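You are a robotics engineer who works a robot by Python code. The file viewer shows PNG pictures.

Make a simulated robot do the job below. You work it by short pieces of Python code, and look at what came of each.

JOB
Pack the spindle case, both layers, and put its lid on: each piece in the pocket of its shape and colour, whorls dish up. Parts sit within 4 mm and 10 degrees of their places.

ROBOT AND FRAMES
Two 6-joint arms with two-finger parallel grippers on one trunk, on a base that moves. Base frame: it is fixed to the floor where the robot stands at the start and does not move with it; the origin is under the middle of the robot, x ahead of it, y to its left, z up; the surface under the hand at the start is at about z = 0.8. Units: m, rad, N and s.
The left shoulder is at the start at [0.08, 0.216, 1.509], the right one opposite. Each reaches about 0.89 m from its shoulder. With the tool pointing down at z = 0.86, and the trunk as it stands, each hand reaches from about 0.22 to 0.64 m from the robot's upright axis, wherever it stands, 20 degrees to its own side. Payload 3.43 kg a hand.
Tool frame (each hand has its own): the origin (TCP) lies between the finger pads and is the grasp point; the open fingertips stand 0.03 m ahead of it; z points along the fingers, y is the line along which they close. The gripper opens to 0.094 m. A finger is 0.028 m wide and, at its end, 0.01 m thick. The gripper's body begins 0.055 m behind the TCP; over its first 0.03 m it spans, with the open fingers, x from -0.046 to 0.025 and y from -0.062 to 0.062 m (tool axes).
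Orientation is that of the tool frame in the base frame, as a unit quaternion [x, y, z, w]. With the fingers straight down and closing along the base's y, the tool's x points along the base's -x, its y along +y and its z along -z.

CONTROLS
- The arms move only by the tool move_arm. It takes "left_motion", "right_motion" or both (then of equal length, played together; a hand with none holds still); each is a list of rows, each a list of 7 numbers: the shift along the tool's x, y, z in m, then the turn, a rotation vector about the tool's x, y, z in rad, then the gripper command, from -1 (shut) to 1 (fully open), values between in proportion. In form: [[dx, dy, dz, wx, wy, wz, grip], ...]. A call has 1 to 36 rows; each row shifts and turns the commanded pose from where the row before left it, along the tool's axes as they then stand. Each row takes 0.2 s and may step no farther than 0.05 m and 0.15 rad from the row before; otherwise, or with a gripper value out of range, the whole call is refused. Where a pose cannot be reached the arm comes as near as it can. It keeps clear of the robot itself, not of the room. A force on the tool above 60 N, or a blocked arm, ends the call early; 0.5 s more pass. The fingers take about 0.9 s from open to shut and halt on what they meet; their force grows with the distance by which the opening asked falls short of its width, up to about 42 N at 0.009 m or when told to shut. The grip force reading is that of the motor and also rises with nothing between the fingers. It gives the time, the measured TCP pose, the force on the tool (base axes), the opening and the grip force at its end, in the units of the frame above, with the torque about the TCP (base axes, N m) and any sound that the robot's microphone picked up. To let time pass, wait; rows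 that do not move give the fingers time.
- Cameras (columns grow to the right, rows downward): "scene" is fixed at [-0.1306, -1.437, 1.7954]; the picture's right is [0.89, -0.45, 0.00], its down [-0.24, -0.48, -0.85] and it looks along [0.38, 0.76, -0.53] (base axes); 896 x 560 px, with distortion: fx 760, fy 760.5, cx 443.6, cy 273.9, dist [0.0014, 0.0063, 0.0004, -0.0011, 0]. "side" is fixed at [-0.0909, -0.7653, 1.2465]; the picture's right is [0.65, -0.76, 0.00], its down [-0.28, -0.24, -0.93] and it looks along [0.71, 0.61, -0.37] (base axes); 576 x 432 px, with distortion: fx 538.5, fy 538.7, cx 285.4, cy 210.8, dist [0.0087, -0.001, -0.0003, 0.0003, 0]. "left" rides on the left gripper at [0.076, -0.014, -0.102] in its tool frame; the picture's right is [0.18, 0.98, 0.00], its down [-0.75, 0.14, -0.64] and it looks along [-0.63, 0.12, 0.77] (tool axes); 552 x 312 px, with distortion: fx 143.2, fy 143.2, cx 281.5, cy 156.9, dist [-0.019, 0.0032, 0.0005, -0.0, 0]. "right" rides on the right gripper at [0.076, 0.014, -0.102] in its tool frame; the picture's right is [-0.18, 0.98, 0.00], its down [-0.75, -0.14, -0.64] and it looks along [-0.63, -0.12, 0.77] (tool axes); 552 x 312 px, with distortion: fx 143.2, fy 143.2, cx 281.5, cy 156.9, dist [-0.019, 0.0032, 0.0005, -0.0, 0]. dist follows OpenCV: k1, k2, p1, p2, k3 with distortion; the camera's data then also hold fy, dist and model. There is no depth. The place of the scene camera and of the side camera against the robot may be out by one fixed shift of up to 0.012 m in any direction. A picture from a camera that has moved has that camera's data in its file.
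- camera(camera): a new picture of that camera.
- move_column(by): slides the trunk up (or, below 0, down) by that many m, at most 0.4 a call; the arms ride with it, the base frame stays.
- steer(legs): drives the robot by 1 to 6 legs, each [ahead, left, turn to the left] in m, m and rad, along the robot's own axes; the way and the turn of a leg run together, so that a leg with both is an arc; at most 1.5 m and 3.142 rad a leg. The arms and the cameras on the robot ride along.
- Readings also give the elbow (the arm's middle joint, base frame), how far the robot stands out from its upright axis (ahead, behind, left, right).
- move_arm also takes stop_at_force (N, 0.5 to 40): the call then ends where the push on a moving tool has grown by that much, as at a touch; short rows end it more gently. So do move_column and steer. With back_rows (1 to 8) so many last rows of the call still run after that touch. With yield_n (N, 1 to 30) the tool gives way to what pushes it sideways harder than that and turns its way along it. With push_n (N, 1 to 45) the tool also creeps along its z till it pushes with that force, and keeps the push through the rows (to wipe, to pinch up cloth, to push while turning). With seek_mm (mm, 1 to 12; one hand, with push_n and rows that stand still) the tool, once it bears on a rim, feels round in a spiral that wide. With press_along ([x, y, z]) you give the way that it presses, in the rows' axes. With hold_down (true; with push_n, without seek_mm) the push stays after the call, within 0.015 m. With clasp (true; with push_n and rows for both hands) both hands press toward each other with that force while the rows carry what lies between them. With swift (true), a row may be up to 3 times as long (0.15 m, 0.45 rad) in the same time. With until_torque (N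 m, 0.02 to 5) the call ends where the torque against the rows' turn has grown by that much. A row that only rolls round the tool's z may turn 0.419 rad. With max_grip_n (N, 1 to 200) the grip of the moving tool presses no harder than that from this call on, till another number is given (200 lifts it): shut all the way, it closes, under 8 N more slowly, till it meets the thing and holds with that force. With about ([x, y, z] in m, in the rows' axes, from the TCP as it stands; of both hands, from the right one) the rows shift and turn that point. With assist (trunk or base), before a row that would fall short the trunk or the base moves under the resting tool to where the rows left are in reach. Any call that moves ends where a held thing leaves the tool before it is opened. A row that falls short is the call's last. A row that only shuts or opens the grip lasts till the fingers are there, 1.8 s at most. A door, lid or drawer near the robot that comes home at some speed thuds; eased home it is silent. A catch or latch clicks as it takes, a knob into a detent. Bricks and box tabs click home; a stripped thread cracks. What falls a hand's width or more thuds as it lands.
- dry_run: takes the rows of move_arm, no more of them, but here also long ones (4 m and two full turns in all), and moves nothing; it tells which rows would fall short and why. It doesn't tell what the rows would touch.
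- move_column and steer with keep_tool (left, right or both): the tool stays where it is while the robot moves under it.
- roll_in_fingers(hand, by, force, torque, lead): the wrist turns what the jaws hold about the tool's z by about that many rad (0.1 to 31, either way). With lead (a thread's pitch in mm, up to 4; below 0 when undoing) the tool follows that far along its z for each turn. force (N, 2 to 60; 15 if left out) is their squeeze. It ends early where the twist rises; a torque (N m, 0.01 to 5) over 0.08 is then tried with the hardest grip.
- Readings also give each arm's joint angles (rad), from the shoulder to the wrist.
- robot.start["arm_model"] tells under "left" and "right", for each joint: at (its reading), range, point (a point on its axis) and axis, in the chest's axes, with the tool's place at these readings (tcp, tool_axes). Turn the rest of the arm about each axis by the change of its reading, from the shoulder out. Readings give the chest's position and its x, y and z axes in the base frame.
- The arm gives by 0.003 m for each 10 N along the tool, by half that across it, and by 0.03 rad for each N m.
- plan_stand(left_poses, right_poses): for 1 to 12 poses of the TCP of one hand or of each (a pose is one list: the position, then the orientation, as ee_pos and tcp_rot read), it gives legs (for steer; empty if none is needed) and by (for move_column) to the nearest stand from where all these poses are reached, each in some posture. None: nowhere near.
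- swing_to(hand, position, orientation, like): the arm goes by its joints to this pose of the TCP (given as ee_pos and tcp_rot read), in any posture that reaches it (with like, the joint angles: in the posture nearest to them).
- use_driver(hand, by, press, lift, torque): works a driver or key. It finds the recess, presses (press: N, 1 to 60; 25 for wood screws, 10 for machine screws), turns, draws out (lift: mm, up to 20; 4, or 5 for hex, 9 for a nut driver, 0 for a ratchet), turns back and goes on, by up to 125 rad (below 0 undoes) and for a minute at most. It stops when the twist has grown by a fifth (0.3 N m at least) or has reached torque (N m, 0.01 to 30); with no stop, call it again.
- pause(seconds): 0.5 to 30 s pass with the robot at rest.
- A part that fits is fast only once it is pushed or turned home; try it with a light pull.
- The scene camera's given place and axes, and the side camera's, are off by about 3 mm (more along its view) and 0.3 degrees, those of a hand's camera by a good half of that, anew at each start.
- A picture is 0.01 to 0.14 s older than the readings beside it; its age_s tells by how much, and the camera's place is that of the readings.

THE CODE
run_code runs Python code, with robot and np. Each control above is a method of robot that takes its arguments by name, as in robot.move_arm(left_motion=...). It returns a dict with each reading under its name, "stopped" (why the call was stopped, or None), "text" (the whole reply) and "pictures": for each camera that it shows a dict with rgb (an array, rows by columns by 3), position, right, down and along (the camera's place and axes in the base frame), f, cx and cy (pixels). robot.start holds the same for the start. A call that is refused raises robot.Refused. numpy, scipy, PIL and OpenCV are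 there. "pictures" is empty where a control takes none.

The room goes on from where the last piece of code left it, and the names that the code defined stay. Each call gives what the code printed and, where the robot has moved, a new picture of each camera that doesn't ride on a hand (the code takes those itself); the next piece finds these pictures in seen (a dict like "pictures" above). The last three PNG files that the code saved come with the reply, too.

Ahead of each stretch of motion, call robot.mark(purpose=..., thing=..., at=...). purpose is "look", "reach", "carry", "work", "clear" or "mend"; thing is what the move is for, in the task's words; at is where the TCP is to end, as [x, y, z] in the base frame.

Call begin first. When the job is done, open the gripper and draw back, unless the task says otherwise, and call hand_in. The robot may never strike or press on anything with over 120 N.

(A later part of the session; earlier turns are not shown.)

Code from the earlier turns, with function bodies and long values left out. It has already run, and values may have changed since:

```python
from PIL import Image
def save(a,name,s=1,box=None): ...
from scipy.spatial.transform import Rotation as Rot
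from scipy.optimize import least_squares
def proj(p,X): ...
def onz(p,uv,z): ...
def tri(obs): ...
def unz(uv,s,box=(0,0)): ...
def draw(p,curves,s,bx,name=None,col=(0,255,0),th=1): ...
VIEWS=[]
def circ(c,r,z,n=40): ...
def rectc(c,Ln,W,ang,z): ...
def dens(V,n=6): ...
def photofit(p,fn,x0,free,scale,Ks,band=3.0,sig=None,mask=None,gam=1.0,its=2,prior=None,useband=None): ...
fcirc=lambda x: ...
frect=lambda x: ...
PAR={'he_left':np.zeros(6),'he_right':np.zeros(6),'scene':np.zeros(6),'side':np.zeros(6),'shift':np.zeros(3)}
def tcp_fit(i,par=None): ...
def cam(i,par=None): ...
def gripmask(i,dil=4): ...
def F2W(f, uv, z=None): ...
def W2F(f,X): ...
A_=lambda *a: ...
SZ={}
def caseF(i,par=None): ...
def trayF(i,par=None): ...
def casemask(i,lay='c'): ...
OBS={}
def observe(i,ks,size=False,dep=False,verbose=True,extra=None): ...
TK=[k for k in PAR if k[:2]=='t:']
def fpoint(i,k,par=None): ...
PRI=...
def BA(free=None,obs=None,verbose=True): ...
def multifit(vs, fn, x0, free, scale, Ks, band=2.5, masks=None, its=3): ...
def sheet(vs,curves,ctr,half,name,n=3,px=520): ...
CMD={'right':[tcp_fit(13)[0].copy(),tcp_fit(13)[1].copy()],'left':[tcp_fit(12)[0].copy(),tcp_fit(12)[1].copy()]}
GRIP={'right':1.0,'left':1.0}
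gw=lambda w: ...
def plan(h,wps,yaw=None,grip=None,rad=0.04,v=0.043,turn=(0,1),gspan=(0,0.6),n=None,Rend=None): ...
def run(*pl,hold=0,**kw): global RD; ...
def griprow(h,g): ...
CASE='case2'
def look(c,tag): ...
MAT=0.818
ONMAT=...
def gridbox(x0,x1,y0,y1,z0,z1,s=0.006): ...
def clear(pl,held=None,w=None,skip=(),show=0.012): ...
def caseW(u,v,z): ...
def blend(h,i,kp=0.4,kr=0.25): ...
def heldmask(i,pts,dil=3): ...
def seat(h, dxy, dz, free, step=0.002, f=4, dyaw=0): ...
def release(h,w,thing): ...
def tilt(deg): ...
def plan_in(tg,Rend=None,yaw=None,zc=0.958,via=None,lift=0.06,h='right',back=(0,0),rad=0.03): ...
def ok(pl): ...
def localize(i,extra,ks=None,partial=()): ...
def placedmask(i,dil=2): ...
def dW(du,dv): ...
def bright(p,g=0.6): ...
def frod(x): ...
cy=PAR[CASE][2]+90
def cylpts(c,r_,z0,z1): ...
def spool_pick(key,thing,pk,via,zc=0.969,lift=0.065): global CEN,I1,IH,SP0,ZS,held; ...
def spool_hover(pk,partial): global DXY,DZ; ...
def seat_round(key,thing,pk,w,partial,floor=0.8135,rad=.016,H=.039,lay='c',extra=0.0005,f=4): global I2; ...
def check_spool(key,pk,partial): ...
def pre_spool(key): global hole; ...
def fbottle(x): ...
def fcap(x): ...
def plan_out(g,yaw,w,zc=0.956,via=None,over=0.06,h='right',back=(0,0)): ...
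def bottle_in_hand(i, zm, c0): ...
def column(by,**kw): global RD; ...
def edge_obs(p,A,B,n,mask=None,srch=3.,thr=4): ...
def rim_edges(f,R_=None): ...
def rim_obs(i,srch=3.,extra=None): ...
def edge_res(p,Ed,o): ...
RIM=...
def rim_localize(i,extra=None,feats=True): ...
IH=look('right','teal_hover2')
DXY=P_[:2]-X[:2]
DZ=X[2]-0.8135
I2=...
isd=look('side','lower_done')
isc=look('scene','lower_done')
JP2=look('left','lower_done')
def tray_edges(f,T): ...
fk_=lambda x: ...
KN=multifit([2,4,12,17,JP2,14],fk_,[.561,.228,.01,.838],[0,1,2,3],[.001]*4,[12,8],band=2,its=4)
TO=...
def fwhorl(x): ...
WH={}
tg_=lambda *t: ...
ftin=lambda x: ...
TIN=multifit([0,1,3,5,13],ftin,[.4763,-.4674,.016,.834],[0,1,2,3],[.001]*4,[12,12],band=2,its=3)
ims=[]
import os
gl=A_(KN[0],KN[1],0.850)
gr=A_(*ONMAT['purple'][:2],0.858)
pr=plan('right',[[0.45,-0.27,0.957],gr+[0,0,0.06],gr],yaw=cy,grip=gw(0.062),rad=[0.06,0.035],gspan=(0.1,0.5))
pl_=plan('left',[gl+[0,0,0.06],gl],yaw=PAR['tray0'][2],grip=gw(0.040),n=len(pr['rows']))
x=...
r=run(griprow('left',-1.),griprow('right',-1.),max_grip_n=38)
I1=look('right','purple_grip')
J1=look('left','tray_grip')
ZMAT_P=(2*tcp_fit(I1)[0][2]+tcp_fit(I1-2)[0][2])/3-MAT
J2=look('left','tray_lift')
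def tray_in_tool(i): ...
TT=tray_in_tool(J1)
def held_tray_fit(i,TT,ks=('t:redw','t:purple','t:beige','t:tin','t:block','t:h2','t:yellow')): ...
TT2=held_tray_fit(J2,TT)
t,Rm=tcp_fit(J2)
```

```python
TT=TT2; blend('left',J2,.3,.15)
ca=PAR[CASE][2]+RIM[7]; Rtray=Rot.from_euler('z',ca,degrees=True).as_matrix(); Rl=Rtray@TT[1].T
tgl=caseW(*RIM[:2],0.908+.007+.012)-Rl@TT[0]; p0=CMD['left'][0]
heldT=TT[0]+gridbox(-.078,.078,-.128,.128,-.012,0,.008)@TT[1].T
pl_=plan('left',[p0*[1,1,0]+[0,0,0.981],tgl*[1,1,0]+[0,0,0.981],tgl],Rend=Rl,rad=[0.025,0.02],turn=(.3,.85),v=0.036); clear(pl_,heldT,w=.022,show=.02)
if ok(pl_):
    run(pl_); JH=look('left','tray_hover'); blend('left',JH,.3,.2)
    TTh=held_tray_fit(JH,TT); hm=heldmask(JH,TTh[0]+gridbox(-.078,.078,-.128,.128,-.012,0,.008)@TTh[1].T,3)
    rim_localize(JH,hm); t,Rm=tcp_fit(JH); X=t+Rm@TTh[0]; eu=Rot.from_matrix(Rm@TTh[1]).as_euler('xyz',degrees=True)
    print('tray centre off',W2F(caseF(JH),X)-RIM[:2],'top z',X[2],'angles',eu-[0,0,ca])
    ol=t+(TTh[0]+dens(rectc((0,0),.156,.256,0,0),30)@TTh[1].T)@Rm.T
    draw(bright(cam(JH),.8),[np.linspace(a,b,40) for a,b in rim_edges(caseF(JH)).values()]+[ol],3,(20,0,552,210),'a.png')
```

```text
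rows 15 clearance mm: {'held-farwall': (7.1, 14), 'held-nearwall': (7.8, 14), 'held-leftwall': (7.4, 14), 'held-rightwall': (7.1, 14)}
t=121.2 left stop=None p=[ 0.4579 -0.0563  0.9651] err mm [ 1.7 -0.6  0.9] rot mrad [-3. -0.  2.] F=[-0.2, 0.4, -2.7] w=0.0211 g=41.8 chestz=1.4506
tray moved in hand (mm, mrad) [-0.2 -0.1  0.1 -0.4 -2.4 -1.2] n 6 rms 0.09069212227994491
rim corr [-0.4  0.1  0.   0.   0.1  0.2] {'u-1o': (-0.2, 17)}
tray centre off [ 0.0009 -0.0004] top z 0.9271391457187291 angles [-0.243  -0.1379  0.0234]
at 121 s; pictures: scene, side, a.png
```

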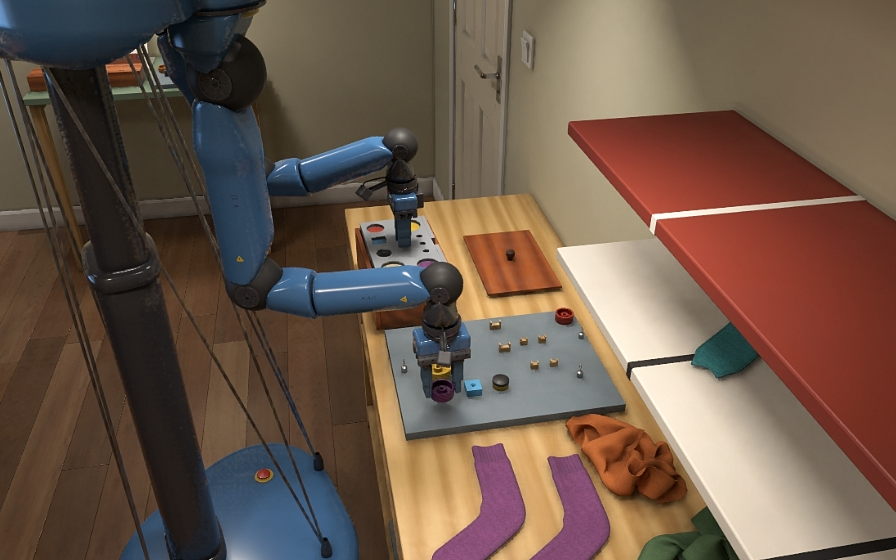

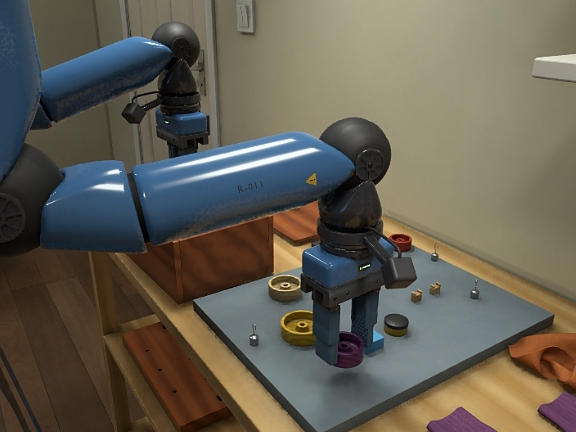

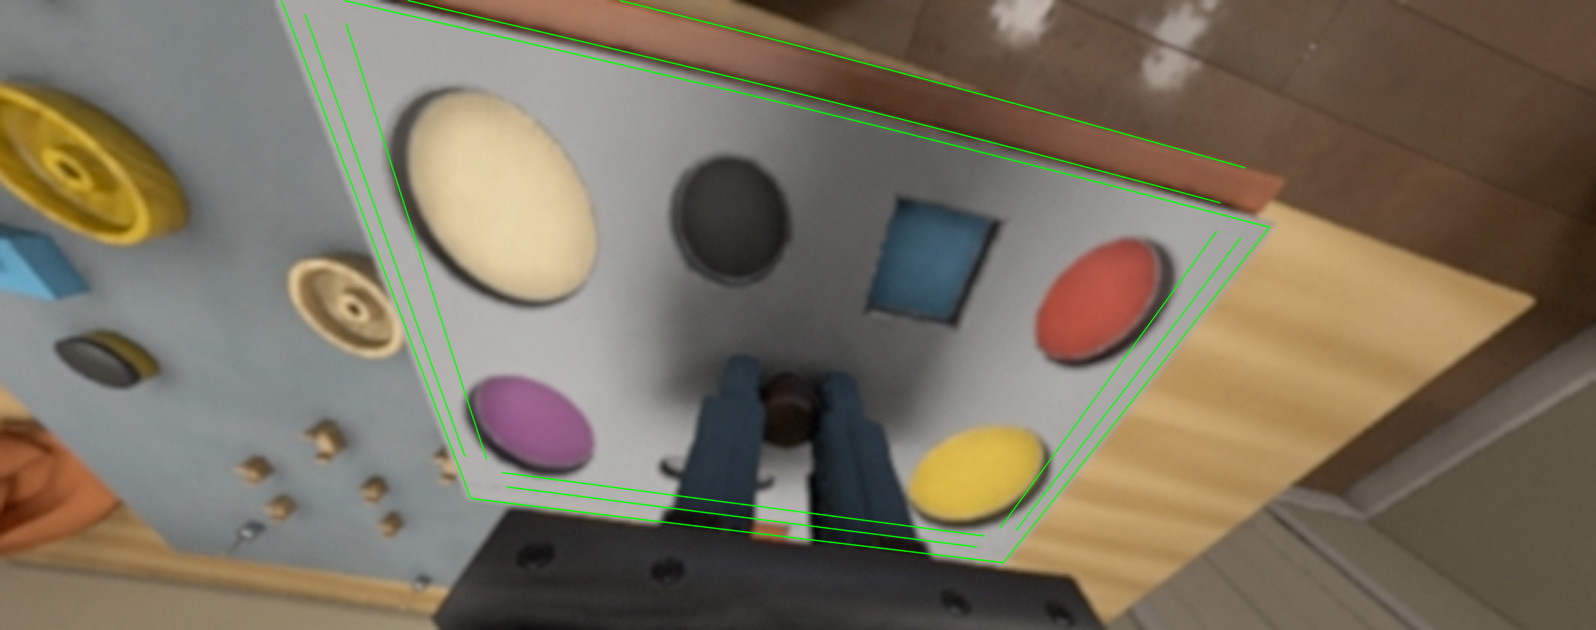

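```python
c=W2F(caseF(JH),onz(cam(JH),unz((1284,179),3,(20,0)),.9078)); print('corner seen',c-RIM[:2],'expected',-RIM[4],RIM[5])
def lower(h,dxy,steps,f=4,**kw):
    p0,Rm=CMD[h]; zs=np.cumsum(steps); fr=[0.7]+[1]*(len(zs)-1)
    Ps=[p0]+[p0+A_(dxy[0]*a,dxy[1]*a,-z) for a,z in zip(fr,zs)]
    rows=[[*map(float,Rm.T@(Ps[j+1]-Ps[j])),0.,0.,0.,GRIP[h]] for j in range(len(zs))]
    return run(dict(h=h,rows=rows,p=Ps[-1],R=Rm,g=GRIP[h]),stop_at_force=f,**kw)
if abs(c[1]-RIM[1]-RIM[5])<0.003:
    r=lower('left',dW(-.0006,.0003),[.0025]*5+[.005]*4+[.003]*9,f=4)
    J3=look('left','tray_seat'); TTh=held_tray_fit(J3,TT); hm=heldmask(J3,TTh[0]+gridbox(-.07,.07,-.12,.12,-.012,0,.008)@TTh[1].T,0)
    rim_localize(J3); t,Rm=tcp_fit(J3); X=t+Rm@TTh[0]; eu=Rot.from_matrix(Rm@TTh[1]).as_euler('xyz',degrees=True)
    print('tray centre off',W2F(caseF(J3),X)-RIM[:2],'top z',X[2],'angles',eu-[0,0,ca],RD['left_torque'])
    draw(bright(cam(J3),.8),[],2.6,(0,0,552,210),'a.png')
```

```text
corner seen [-0.0899  0.1394] expected -0.08963198242917218 0.13997665333947268
t=123.8 left stop=stopped in row 11 (left hand): the force on the tool changed by as much as was asked; the commanded pose now lies on the row's line, as far along as the tool got p=[ 0.4566 -0.0544  0.9335] err mm [ 0.6  1.  28.8] rot mrad [-3. -2.  2.] F=[0.2, 0.2, -0.6] w=0.0211 g=42.0 chestz=1.4505
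tray moved in hand (mm, mrad) [  5.9   2.2  -7.2 -62.9  78.1 -37.5] n 7 rms 3.0607675562115886
rim corr [ 0.3 -0.6  1.4 -0.2  0.1  0.8] {'u-1i': (0.8, 20), 'u-1o': (-1.1, 15), 'v+1i': (-0.0, 16), 'v+1o': (0.1, 20), 'v-1i': (0.0, 17), 'v-1o': (0.2, 22)}
tray centre off [-0.0053  0.0016] top z 0.9042967462386668 angles [-3.8888  4.3232 -2.157 ] [0.01, 0.01, 0.01]
at 124 s; pictures: scene, side, a.png
```

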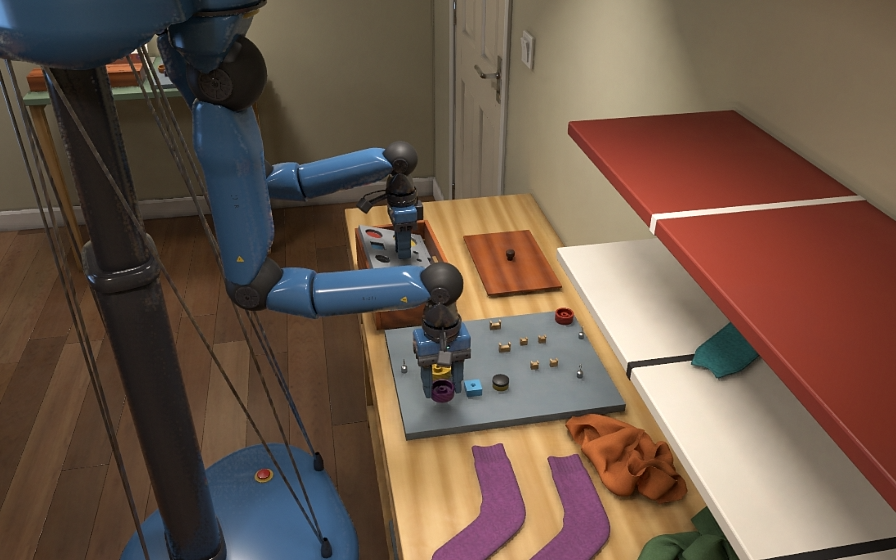

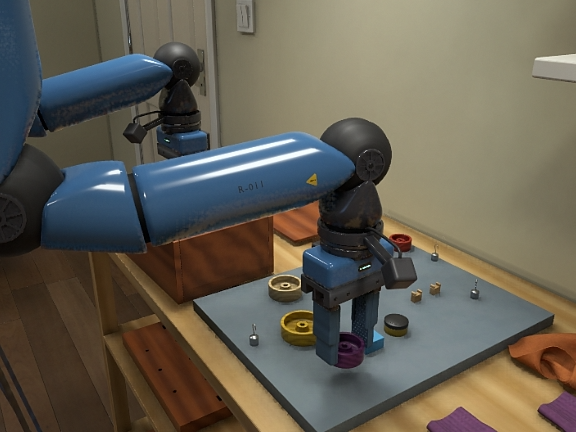

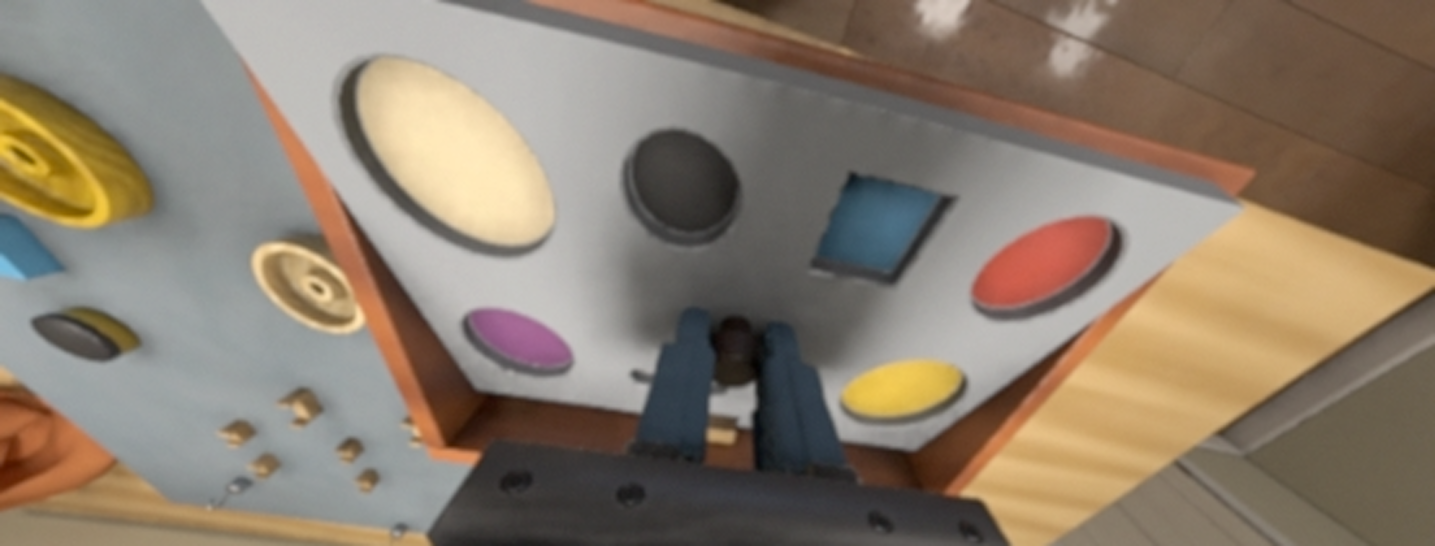

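```python
def tray_pnp(i,TT,pts):
    t,Rm=tcp_fit(i); p=cam(i); Rz=Rot.from_euler('z',-TO[4],degrees=True).as_matrix()
    def f(d):
        R2=TT[1]@Rot.from_rotvec(d[3:]).as_matrix(); return np.concatenate([proj(p,t+Rm@(TT[0]+d[:3]+R2@Rz@A_(*(PAR[k]-TO[:2]),0)))[0]-uv for k,uv in pts.items()])
    so=least_squares(f,np.zeros(6)); print(so.x,np.abs(so.fun).max()); return TT[0]+so.x[:3],TT[1]@Rot.from_rotvec(so.x[3:]).as_matrix()
T3=tray_pnp(J3,TT,{k:unz(u,2.6) for k,u in {'t:beige':(447,154),'t:tin':(682,186),'t:block':(883,228),'t:redw':(1048,267),'t:purple':(518,341),'t:yellow':(903,390)}.items()})
T3=held_tray_fit(J3,T3)
def rim_obs(i,srch=3.,extra=None,only=None):
    p=cam(i); m=gripmask(i,6)
    if extra is not None: m=m|extra
    o=[]
    for k,(a,b) in rim_edges(caseF(i)).items():
        dist=np.linalg.norm((a+b)/2-p['position'])
        o+=[(k,*e) for e in edge_obs(p,a,b,25,m,min(srch,max(1.5,0.003*p['f']/dist*srch/3*1.5)))]
    return o
Q=gridbox(-.079,.0,-.129,.129,-.012,0,.008); PAR['v%d'%J3]=np.zeros(6)
rim_localize(J3,heldmask(J3,T3[0]+Q@T3[1].T,2))
def tray_report(i,T):
    t,Rm=tcp_fit(i); Rc=Rot.from_euler('z',ca,degrees=True).as_matrix(); o=caseW(*RIM[:2],0); toC=lambda X:(X-o)@Rc
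    print('tcp',toC(t),'centre',toC(t+Rm@T[0]),'angles',Rot.from_matrix(Rc.T@Rm@T[1]).as_euler('xyz',degrees=True))
    for n_,q in(('near top',(-.0785,0)),('near bot',(-.0785,-.012)),('far top',(.0785,0)),('far bot',(.0785,-.012))):
        print(n_,[toC(t+Rm@(T[0]+T[1]@A_(q[0],v,q[1]))) for v in(-.1285,.1285)])
tray_report(J3,T3)
t,Rm=tcp_fit(J3); ol=[t+(T3[0]+dens(rectc((0,0),.157,.257,0,z),30)@T3[1].T)@Rm.T for z in(0,-.012)]
draw(bright(cam(J3),.8),ol,3,(20,0,552,210),'a.png');
# ledge and rib heights
print('ledge',tri([(cam(56),unz((473,135),2.4)),(cam(21),unz((224,213),3,(60,0)))]))
print('rib',tri([(cam(44),unz((247,512),4,(170,0))),(cam(39),unz((104,193),4,(170,0))),(cam(JP2),unz((300,466),4))]))
```

```text
[ 0.0094 -0.0003 -0.0018 -0.0082  0.3394 -0.0162] 2.408332867063976
tray moved in hand (mm, mrad) [-3.6  1.   2.   8.7  2.1 21.2] n 7 rms 1.8479735447178767
rim corr [-0.2 -0.5  1.3 -0.3  0.1  0.4] {'u-1o': (-0.2, 15), 'v+1i': (-0.1, 13), 'v+1o': (0.1, 17), 'v-1i': (0.0, 15), 'v-1o': (0.2, 20)}
tcp [-0.0002 -0.0012  0.9342] centre [-0.0059  0.0001  0.8969] angles [ 0.0562 19.4854  0.2937]
near top [array([-0.0793, -0.1288,  0.9229]), array([-0.0805,  0.1282,  0.9232])]
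near bot [array([-0.0833, -0.1288,  0.9116]), array([-0.0845,  0.1282,  0.9118])]
far top [array([ 0.0687, -0.1281,  0.8705]), array([0.0675, 0.1289, 0.8708])]
far bot [array([ 0.0647, -0.1281,  0.8592]), array([0.0635, 0.1289, 0.8595])]
ledge (array([ 0.507 , -0.1927,  0.8598]), [array([-0., -0.]), array([0., 0.])])
rib (array([ 0.5319, -0.0568,  0.8775]), [array([-3.6,  0.9]), array([-3.1,  2.8]), array([-1.4, -3.6])])
at 124 s; pictures: a.png
```

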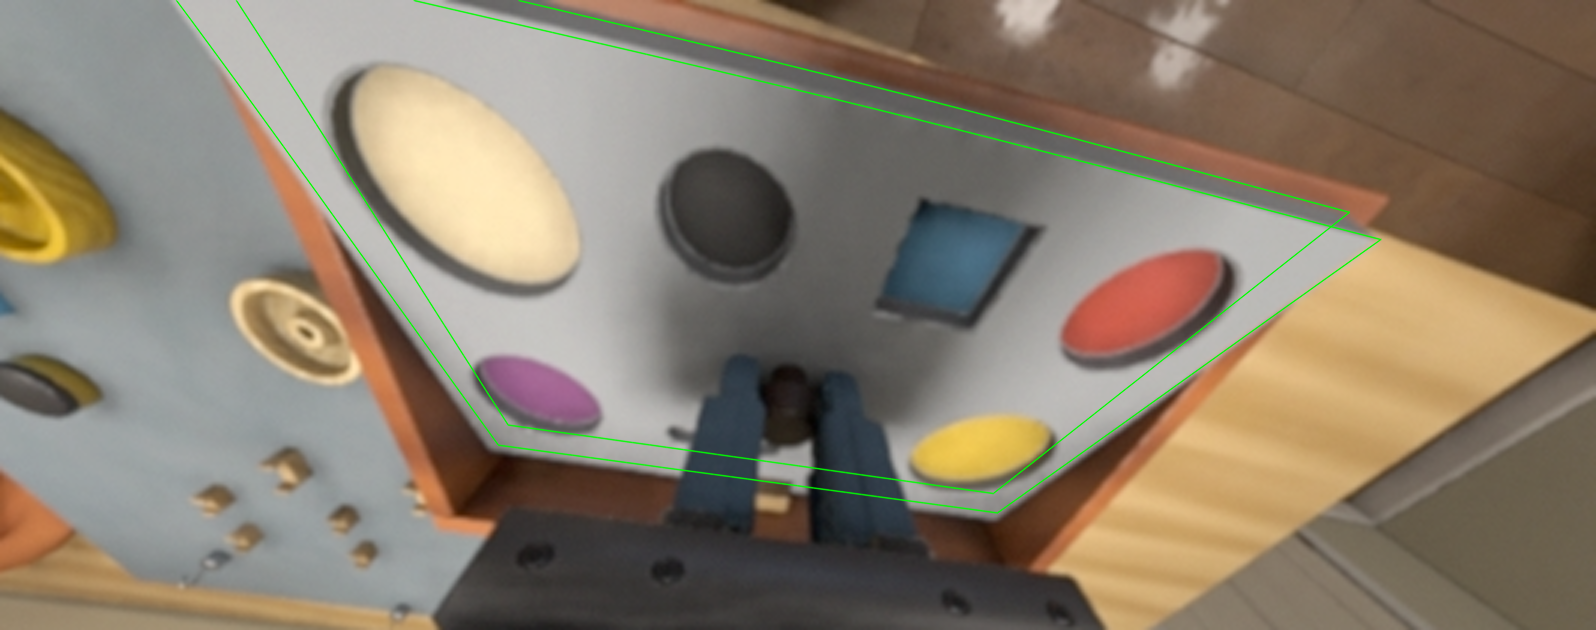

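```python
KS6=('t:redw','t:purple','t:beige','t:tin','t:block','t:yellow')
T3=tray_pnp(J3,TT,{k:unz(u,2.6) for k,u in {'t:beige':(447,154),'t:tin':(682,186),'t:block':(883,228),'t:redw':(1048,267),'t:purple':(518,341),'t:yellow':(903,390)}.items()})
T3=held_tray_fit(J3,T3,KS6); T3=held_tray_fit(J3,T3,KS6); tray_report(J3,T3)
t,Rm=tcp_fit(J3); CMD['left'][0]=t.copy()
Rc=Rot.from_euler('z',ca,degrees=True).as_matrix(); oC=caseW(*RIM[:2],0)
mid=(t+Rm@(T3[0]+T3[1]@A_(0,0,-.006))-oC)@Rc; print('mid',mid)
du=-mid[0]+0.0005
robot.mark(purpose='mend',thing='upper tray',at=caseW(*RIM[:2],.909).round(4).tolist())
pq=plan('left',[t+Rc@A_(du,0,0.0003),t+Rc@A_(du-0.0012,0,-0.0045)],rad=0.001,v=0.003)
r=run(pq,stop_at_force=8); J4=look('left','tray_mend')
T4=held_tray_fit(J4,T3,KS6); T4=held_tray_fit(J4,T4,KS6); rim_localize(J4,heldmask(J4,T4[0]+Q@T4[1].T,2)); tray_report(J4,T4)
draw(bright(cam(J4),.8),[],2.4,(0,0,552,200),'a.png');
```

```text
[ 0.0094 -0.0003 -0.0018 -0.0082  0.3394 -0.0162] 2.408332837872294
tray moved in hand (mm, mrad) [ -4.    0.4   1.1  11.5 -23.   17.1] n 6 rms 0.16071924745898478
tray moved in hand (mm, mrad) [ 0.2 -0.2 -0.1 -2.8  3.9 -2. ] n 6 rms 0.11415222375606612
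tcp [-0.0002 -0.0012  0.9342] centre [-0.0056 -0.0007  0.8979] angles [-0.069  18.2691 -0.0631]
near top [array([-0.0802, -0.1291,  0.9226]), array([-0.08  ,  0.1279,  0.9223])]
near bot [array([-0.084 , -0.1291,  0.9112]), array([-0.0838,  0.1279,  0.9109])]
far top [array([ 0.0689, -0.1293,  0.8734]), array([0.0691, 0.1277, 0.8731])]
far bot [array([ 0.0651, -0.1293,  0.862 ]), array([0.0653, 0.1277, 0.8617])]
mid [-0.0075 -0.0007  0.8922]
t=125.7 left stop=None p=[ 0.4628 -0.0566  0.9313] err mm [0.2 1.  1.6] rot mrad [-5. -2.  2.] F=[0.1, -1.1, -0.1] w=0.0211 g=42.1 chestz=1.4502
tray moved in hand (mm, mrad) [ -0.9   0.1   0.5   2.8 -36.9   2.1] n 6 rms 0.21029496211667842
tray moved in hand (mm, mrad) [ 0.4 -0.1 -0.3 -1.3  4.1 -1.3] n 6 rms 0.1329048950782176
rim corr [-0.4  0.1  0.1  0.1  0.2  0.5] {'u-1i': (0.9, 17), 'u-1o': (-0.9, 11), 'v+1i': (-0.1, 13), 'v+1o': (0.1, 18), 'v-1i': (-0.1, 18), 'v-1o': (0.1, 23)}
tcp [ 0.0056 -0.0007  0.9319] centre [ 0.0009 -0.0003  0.8953] angles [ 0.0046 16.2281 -0.0273]
near top [array([-0.0746, -0.1287,  0.9172]), array([-0.0744,  0.1283,  0.9172])]
near bot [array([-0.0779, -0.1287,  0.9057]), array([-0.0778,  0.1283,  0.9057])]
far top [array([ 0.0762, -0.1288,  0.8733]), array([0.0763, 0.1282, 0.8734])]
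far bot [array([ 0.0728, -0.1288,  0.8618]), array([0.073 , 0.1282, 0.8618])]
at 126 s; pictures: scene, side, a.png
```

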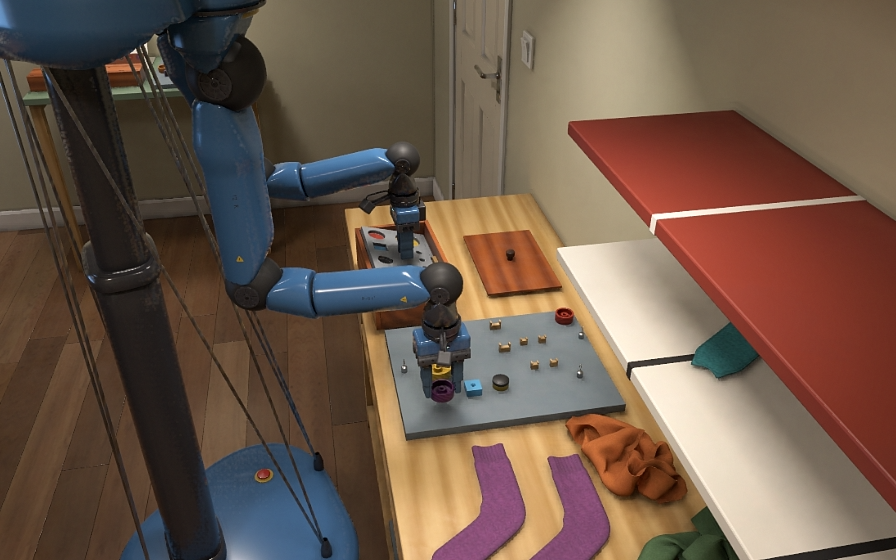

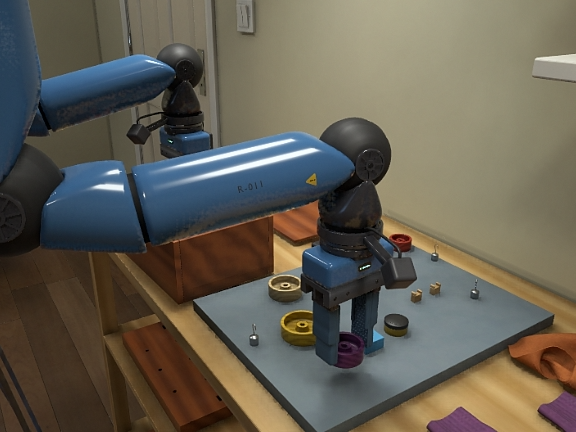

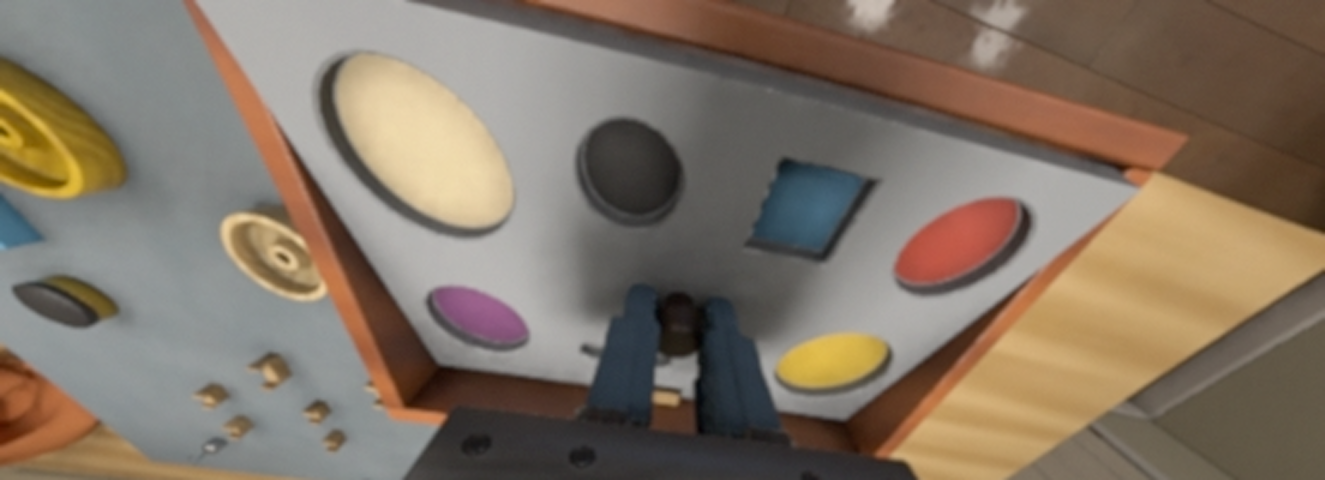

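```python
p0=CMD['left'][0]
pq=plan('left',[p0+Rc@A_(-0.0046,0.0003,-0.020),p0+Rc@A_(-0.0046,0.0003,-0.0235)],rad=0.001,v=0.003)
r=run(pq,stop_at_force=8); J5=look('left','tray_down')
T5=held_tray_fit(J5,TT,KS6); T5=held_tray_fit(J5,T5,KS6); rim_localize(J5); tray_report(J5,T5)
draw(bright(cam(J5),.8),[],2.4,(0,0,552,200),'a.png');
```

```text
t=128.7 left stop=stopped in row 12 (left hand): the force on the tool changed by as much as was asked; the commanded pose now lies on the row's line, as far along as the tool got p=[ 0.4578 -0.0551  0.9104] err mm [-0.4  1.2  4.2] rot mrad [-3. -2.  2.] F=[0.3, 0.0, -1.2] w=0.0211 g=41.8 chestz=1.4501
tray moved in hand (mm, mrad) [-0.4 -0.   0.2  1.6 -1.4 -6. ] n 6 rms 0.13487223065157433
tray moved in hand (mm, mrad) [ 0.  -0.  -0.  -0.5  1.  -0. ] n 6 rms 0.13729161739272588
rim corr [ 0.1 -0.2 -0.  -0.1  0.2  1.7] {'u-1i': (1.5, 17), 'u-1o': (-1.0, 13), 'v+1i': (-0.1, 17), 'v+1o': (0.2, 18), 'v-1i': (-0.1, 23), 'v-1o': (0.1, 22)}
tcp [ 0.0014 -0.0008  0.9109] centre [ 0.0019 -0.0002  0.8736] angles [-0.1064 -0.0941 -0.1045]
near top [array([-0.0769, -0.1286,  0.8737]), array([-0.0764,  0.1284,  0.8732])]
near bot [array([-0.0768, -0.1286,  0.8617]), array([-0.0764,  0.1284,  0.8612])]
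far top [array([ 0.0801, -0.1289,  0.8739]), array([0.0806, 0.1281, 0.8735])]
far bot [array([ 0.0802, -0.1289,  0.8619]), array([0.0806, 0.1281, 0.8615])]
at 129 s; pictures: scene, side, a.png
```

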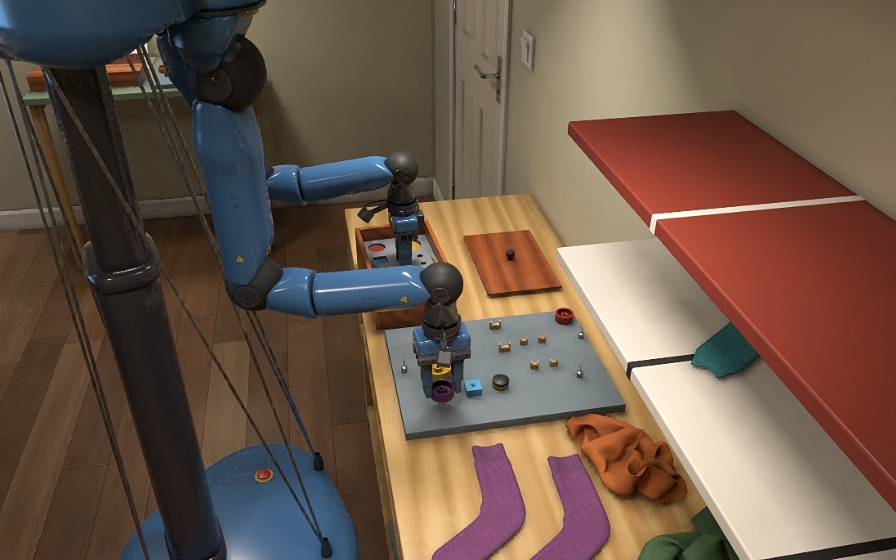

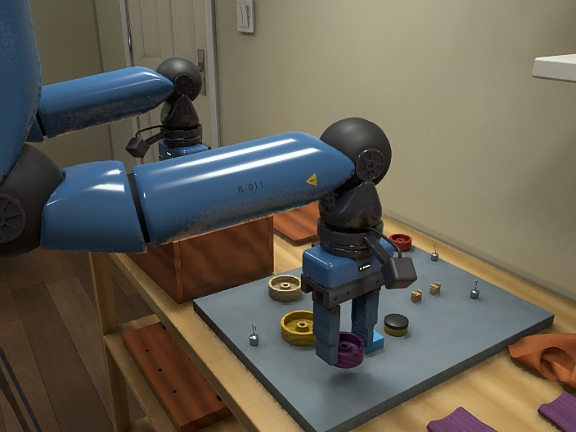

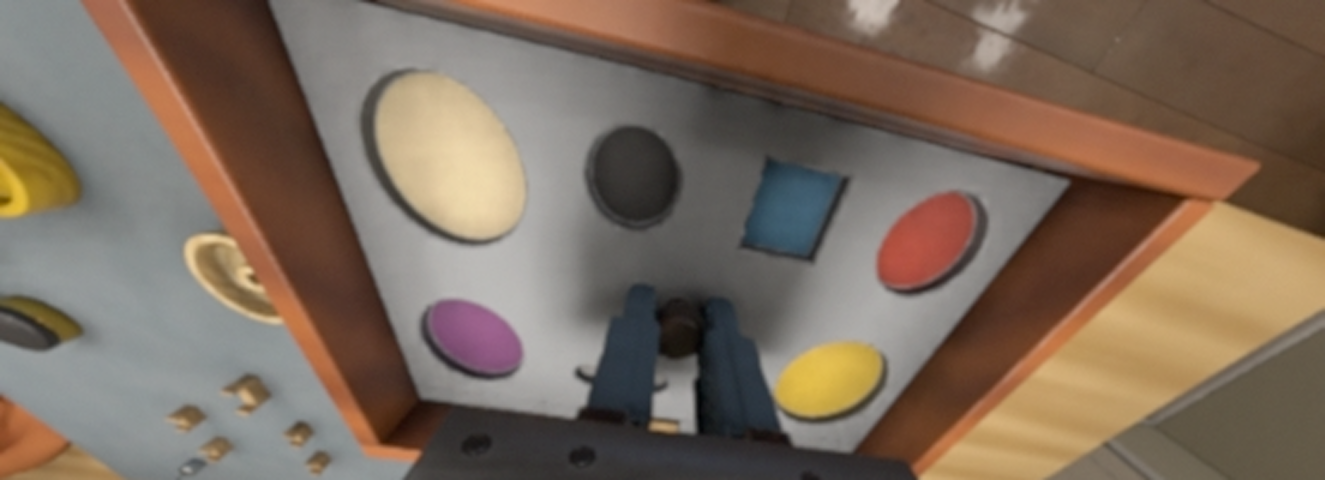

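```python
CMD['left'][0]=tcp_fit(J5)[0].copy()
release('left',0.036,'upper tray')
t,Rm=tcp_fit(J5); X=t+Rm@T5[0]; ang=Rot.from_matrix(Rm@T5[1]).as_euler('xyz',degrees=True)[2]-TO[4]
PAR['tray1']=A_(*F2W(A_(X[0],X[1],ang,0),-TO[:2])[:2],ang); PAR['zt2']=A_(X[2]); TRAY='tray1'; PRI['zt2']=(A_(.873),A_(.001))
J6=look('left','tray_rel'); PLACED={}; INCASE={'knob':(X[0],X[1],.011,X[2]+.026)}
observe(J6,TK,verbose=False); rim_localize(J6); 
BA(free=['tray1','zt2'],obs=[k for k in OBS if k[0]==J6]); print(PAR['tray1'],PAR['zt2'])
PRI['v%d'%J6]=(PAR['v%d'%J6].copy(),A_(*[.0004]*3,*[.001]*3))
PLACED['knob']=cylpts(W2F(caseF(J6),X),.011,X[2],X[2]+.026)
for k in TK: print(k,W2F(caseF(J6),fpoint(J6,k))-RIM[:2],end='; ')
print()
def whorl_in_hand(i,zm,rad,c0=(0,0),H=.020):
    t,Rm=tcp_fit(i); p=cam(i); W=lambda Q:t+Q@Rm.T; g=gripmask(i,2)
    fn=lambda x:[W(np.vstack([circ(x,x[2],zm-H+.001),circ(x,x[2],zm-.001)])),W(circ(x,x[2]-.0005,zm-H)),W(circ(x,x[2]-x[3],zm-H))]
    o=photofit(p,fn,[*c0,rad,.004],[0,1,2,3],[.001]*3+[.0005],[12,8,8,8],band=2.2,mask=g,its=3); a=o['x']
    o=photofit(p,lambda x:[W(circ(x,x[2],zm-.0153,20))],[*a[:2],.003],[0,1,2],[.0007]*3,[3,1],band=2,its=3); b=o['x']
    print('whorl',(a*1000).round(1),'hub',(b*1000).round(1)); return a,b,[W(circ(a,rad,zm-H)),W(circ(a,rad,zm)),W(circ(b,.003,zm-.0153))]
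IP=[i for i,v in enumerate(VIEWS) if v['tag']=='purple_grip'][0]
a,b,cur=whorl_in_hand(IP,ZMAT_P,.023,(0.0015,0)); CEN=A_(a[0],0,ZMAT_P); held=cylpts(CEN,.023,ZMAT_P-.02,ZMAT_P); ONMAT.pop('purple')
ZT=PAR['zt2'][0]; tg=fpoint(J6,'t:purple')+[0,0,.006]-tilt(0)@CEN
pc=plan_in(tg,Rend=tilt(0),via=[0.44,-0.29,0.966],zc=0.966,lift=0.035,rad=0.02); clear(pc,held,w=.046,show=0.013)
p0=CMD['left'][0]; pl_=plan('left',[p0+[0,0,0.06],[0.57,0.22,1.025]],yaw=-16,rad=0.03); clear(pl_)
N=max(len(pc['rows']),len(pl_['rows'])); pad=lambda q:q['rows']+[[0.]*6+[q['g']]]*(N-len(q['rows']))
r=robot.dry_run(left_motion=pad(pl_),right_motion=pad(pc)); print(r['text'])
def hover_report(pk,partial):
    global DXY,DZ
    localize(IH,heldmask(IH,held,2)|placedmask(IH),ks=TK,partial=partial); t,Rm=tcp_fit(IH); X=t+Rm@CEN; P_=fpoint(IH,'t:'+pk)
    DXY=P_[:2]-X[:2]; DZ=X[2]-(ZT-.0065); print('to go',W2F(caseF(IH),P_)-W2F(caseF(IH),X),'down',DZ)
def tray_curves(i): return [circ(fpoint(i,k),SZ[k],ZT) if k!='t:block' else dens(rectc(fpoint(i,k),.032,.032,PAR['tray1'][2],ZT)) for k in TK]
if 'every row' in r['text']:
    robot.mark(purpose='carry',thing='purple whorl',at=(tg-[0,0,.012]).round(4).tolist())
    r=run(pc,pl_); IH=look('right','purple_hover'); blend('right',IH,.3,.2); hover_report('purple',['t:beige','t:tin']); a2,b2,cur=whorl_in_hand(IH,ZMAT_P,.023,CEN[:2])
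    draw(bright(cam(IH),.8),tray_curves(IH)+cur[1:],3,(100,20,500,200),'a.png')
```

```text
t=129.2 left stop=None p=[ 0.4579 -0.0552  0.9102] err mm [ 0.3  0.9 -0.7] rot mrad [-3. -2.  2.] F=[1.0, -0.3, 0.3] w=0.0364 g=0.1 chestz=1.4502
rim corr [ 0.  -0.  -0.   0.2  0.3  1.2] {'u-1i': (1.8, 15), 'u-1o': (-0.9, 13), 'v+1i': (-0.0, 17), 'v+1o': (0.3, 18), 'v-1i': (-0.1, 23), 'v-1o': (0.1, 22)}
view 76 left n 7 rms px 0.15 []
[  0.4528  -0.0586 -12.5879] [0.8735]
t:yellow [0.0314 0.0892]; t:redw [-0.0458  0.0945]; t:purple [ 0.0373 -0.0948]; t:beige [-0.0386 -0.0903]; t:tin [-0.0464 -0.0259]; t:h1 [0.0462 0.031 ]; t:h2 [ 0.0463 -0.0042]; t:h3 [ 0.0464 -0.0388]; t:block [-0.0469  0.0343]; 
whorl [ 0.1 -0.1 22.5  3.4] hub [-0.8 -0.   3.6]
rows 13 clearance mm: {'hand-farwall': (9.0, 11), 'held-rightwall': (6.1, 10), 'held-insert': (6.0, 12)}
rows 12 clearance mm: {'hand-insert': (9.5, 0), 'hand-knob': (6.5, 0)}
every row is in reach
t=132.2 right stop=None p=[ 0.4723 -0.1551  0.9204] err mm [ 0.4  0.5 -0. ] rot mrad [-0. -3.  1.] F=[0.1, 0.6, 0.2] w=0.0447 g=41.9 chestz=1.4502
t=132.2 left stop=None p=[0.5724 0.2217 1.0248] err mm [ 2.4  1.7 -0.2] rot mrad [3. 4. 0.] F=[-0.4, 0.2, 0.5] w=0.0364 g=0.0 chestz=1.4502
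77 t:beige d [ 0.7 -0.8] size [26.7  6.5] rms 0.027 fr 0.74
77 t:h3 d [-0.4 -0.3] size [6.8 6.5] rms 0.021 fr 0.88
view 77 right n 2 rms px 0.34 []
corr mm [ 0.1  0.1  0.3  0.1  0.  -0.1] tcp [ 0.4718 -0.1548  0.9207]
to go [ 0.0001 -0.0007] down 0.012768340827080116
whorl [-0.4 -0.1 23.3  4.4] hub [-0.7  0.1  3.3]
at 132 s; pictures: scene, side, a.png
```

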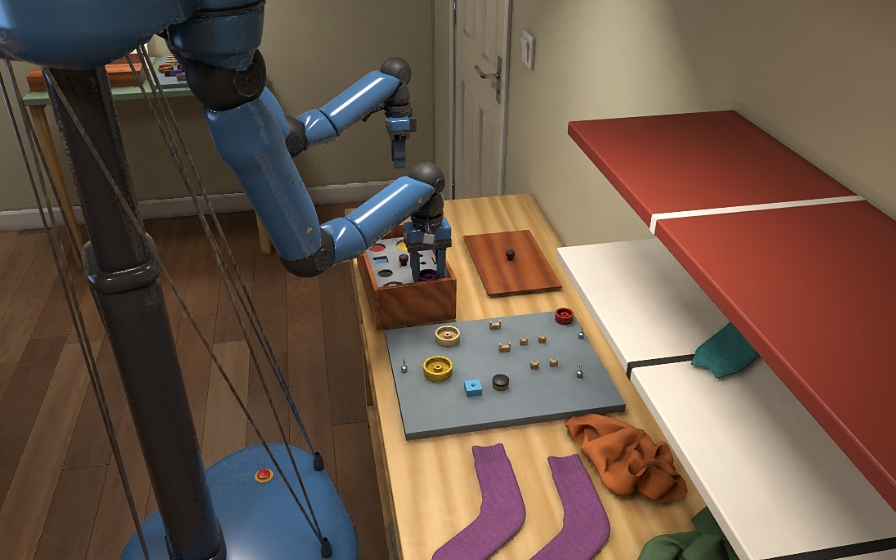

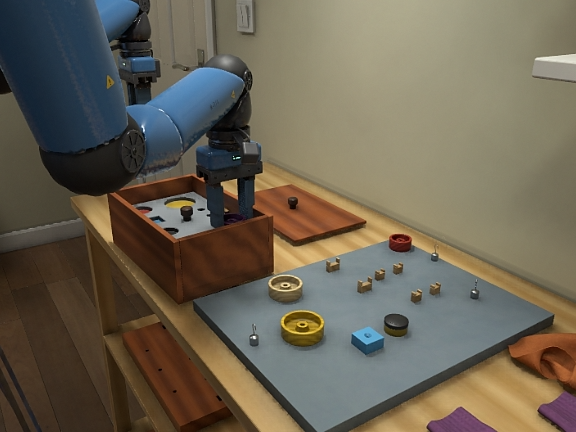

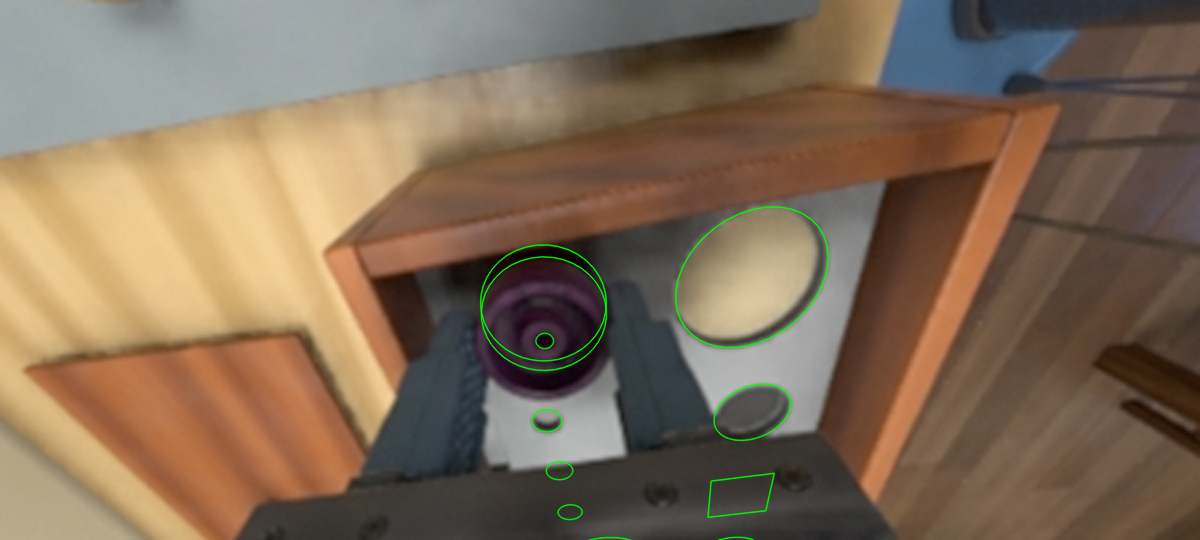

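```python
def seat_tray(key,thing,pk,w,partial,rad,H,inhand,extra=0.001,f=4,dyaw=0):
    global I2
    r=seat('right',DXY,DZ+extra,max(0.002,DZ-0.0085),f=f,dyaw=dyaw)
    I2=look('right',key+'_seat'); localize(I2,heldmask(I2,held,2)|placedmask(I2),ks=TK,partial=partial)
    t,Rm=tcp_fit(I2); X=t+Rm@CEN; Pw=fpoint(I2,'t:'+pk); print('bottom under tray top',ZT-X[2],'off',W2F(caseF(I2),X)-W2F(caseF(I2),Pw))
    if r['stopped']: CMD['right'][0]=t.copy()
    else: blend('right',I2,.3,.2)
    slip=inhand(I2); print('slip',slip)
    if ZT-X[2]>0.004 and abs(slip)<0.0012:
        release('right',w,thing); PLACED[key]=cylpts(W2F(caseF(I2),Pw),rad,ZT,ZT-.0065+H); INCASE[key]=(Pw[0],Pw[1],rad,ZT-.0065+H); return True
    return False
CEN[0]=-0.0003; hover_report('purple',['t:beige','t:tin'])
def wslip(zm,rad,ref): return lambda i:whorl_in_hand(i,zm,rad,CEN[:2])[1][0]-ref
def check_round(key,pk,rad,H,partial):
    i=look('right',key+'_rel'); localize(i,heldmask(i,held,2)|placedmask(i),ks=TK,partial=partial); Pw=fpoint(i,'t:'+pk)
    draw(bright(cam(i),.7),[circ(Pw,rad,ZT-.0065+H)],4,(210,60,360,180),'a.png')
done=seat_tray('purple','purple whorl','purple',0.0515,['t:beige','t:tin'],.023,.02,wslip(ZMAT_P,.023,b2[0])); print(done)
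if done: check_round('purple','purple',.023,.02,['t:beige'])
```

```text
77 t:beige d [ 0.6 -0.4] size [26.7  6.5] rms 0.028 fr 0.76
77 t:h3 d [-0.2  0. ] size [6.8 6.5] rms 0.021 fr 0.88
view 77 right n 2 rms px 0.32 []
corr mm [ 0.1  0.1  0.3  0.1  0.  -0.1] tcp [ 0.4718 -0.1548  0.9207]
to go [ 0.0001 -0.0011] down 0.012759940469018072
t=133.9 right stop=None p=[ 0.4726 -0.1557  0.9065] err mm [ 1.   0.8 -0.2] rot mrad [-3. -2.  0.] F=[-0.6, 0.1, -0.3] w=0.0447 g=41.6 chestz=1.4502
78 t:beige d [ 0.6 -0.8] size [26.7  6.5] rms 0.024 fr 0.69
view 78 right n 1 rms px 0.29 []
corr mm [-0.2  0.2  0.2  0.   0.1 -0. ] tcp [ 0.4724 -0.1558  0.907 ]
bottom under tray top 0.007404975142356496 off [0.0007 0.0002]
whorl [-2.5 -0.3 21.6  5. ] hub [-0.8  0.2  3.4]
slip -6.275616893541695e-05
t=134.9 right stop=None p=[ 0.4732 -0.155   0.9071] err mm [1.3 1.3 0.3] rot mrad [-2. -2.  0.] F=[-0.9, -0.6, 0.2] w=0.0517 g=0.1 chestz=1.4502
True
79 t:beige d [ 1.2 -0.6] size [26.7  6.5] rms 0.022 fr 0.65
view 79 right n 1 rms px 0.45 []
corr mm [-0.5  0.1  0.2  0.   0.1  0. ] tcp [ 0.4727 -0.1555  0.9072]
at 135 s; pictures: scene, side, a.png
```

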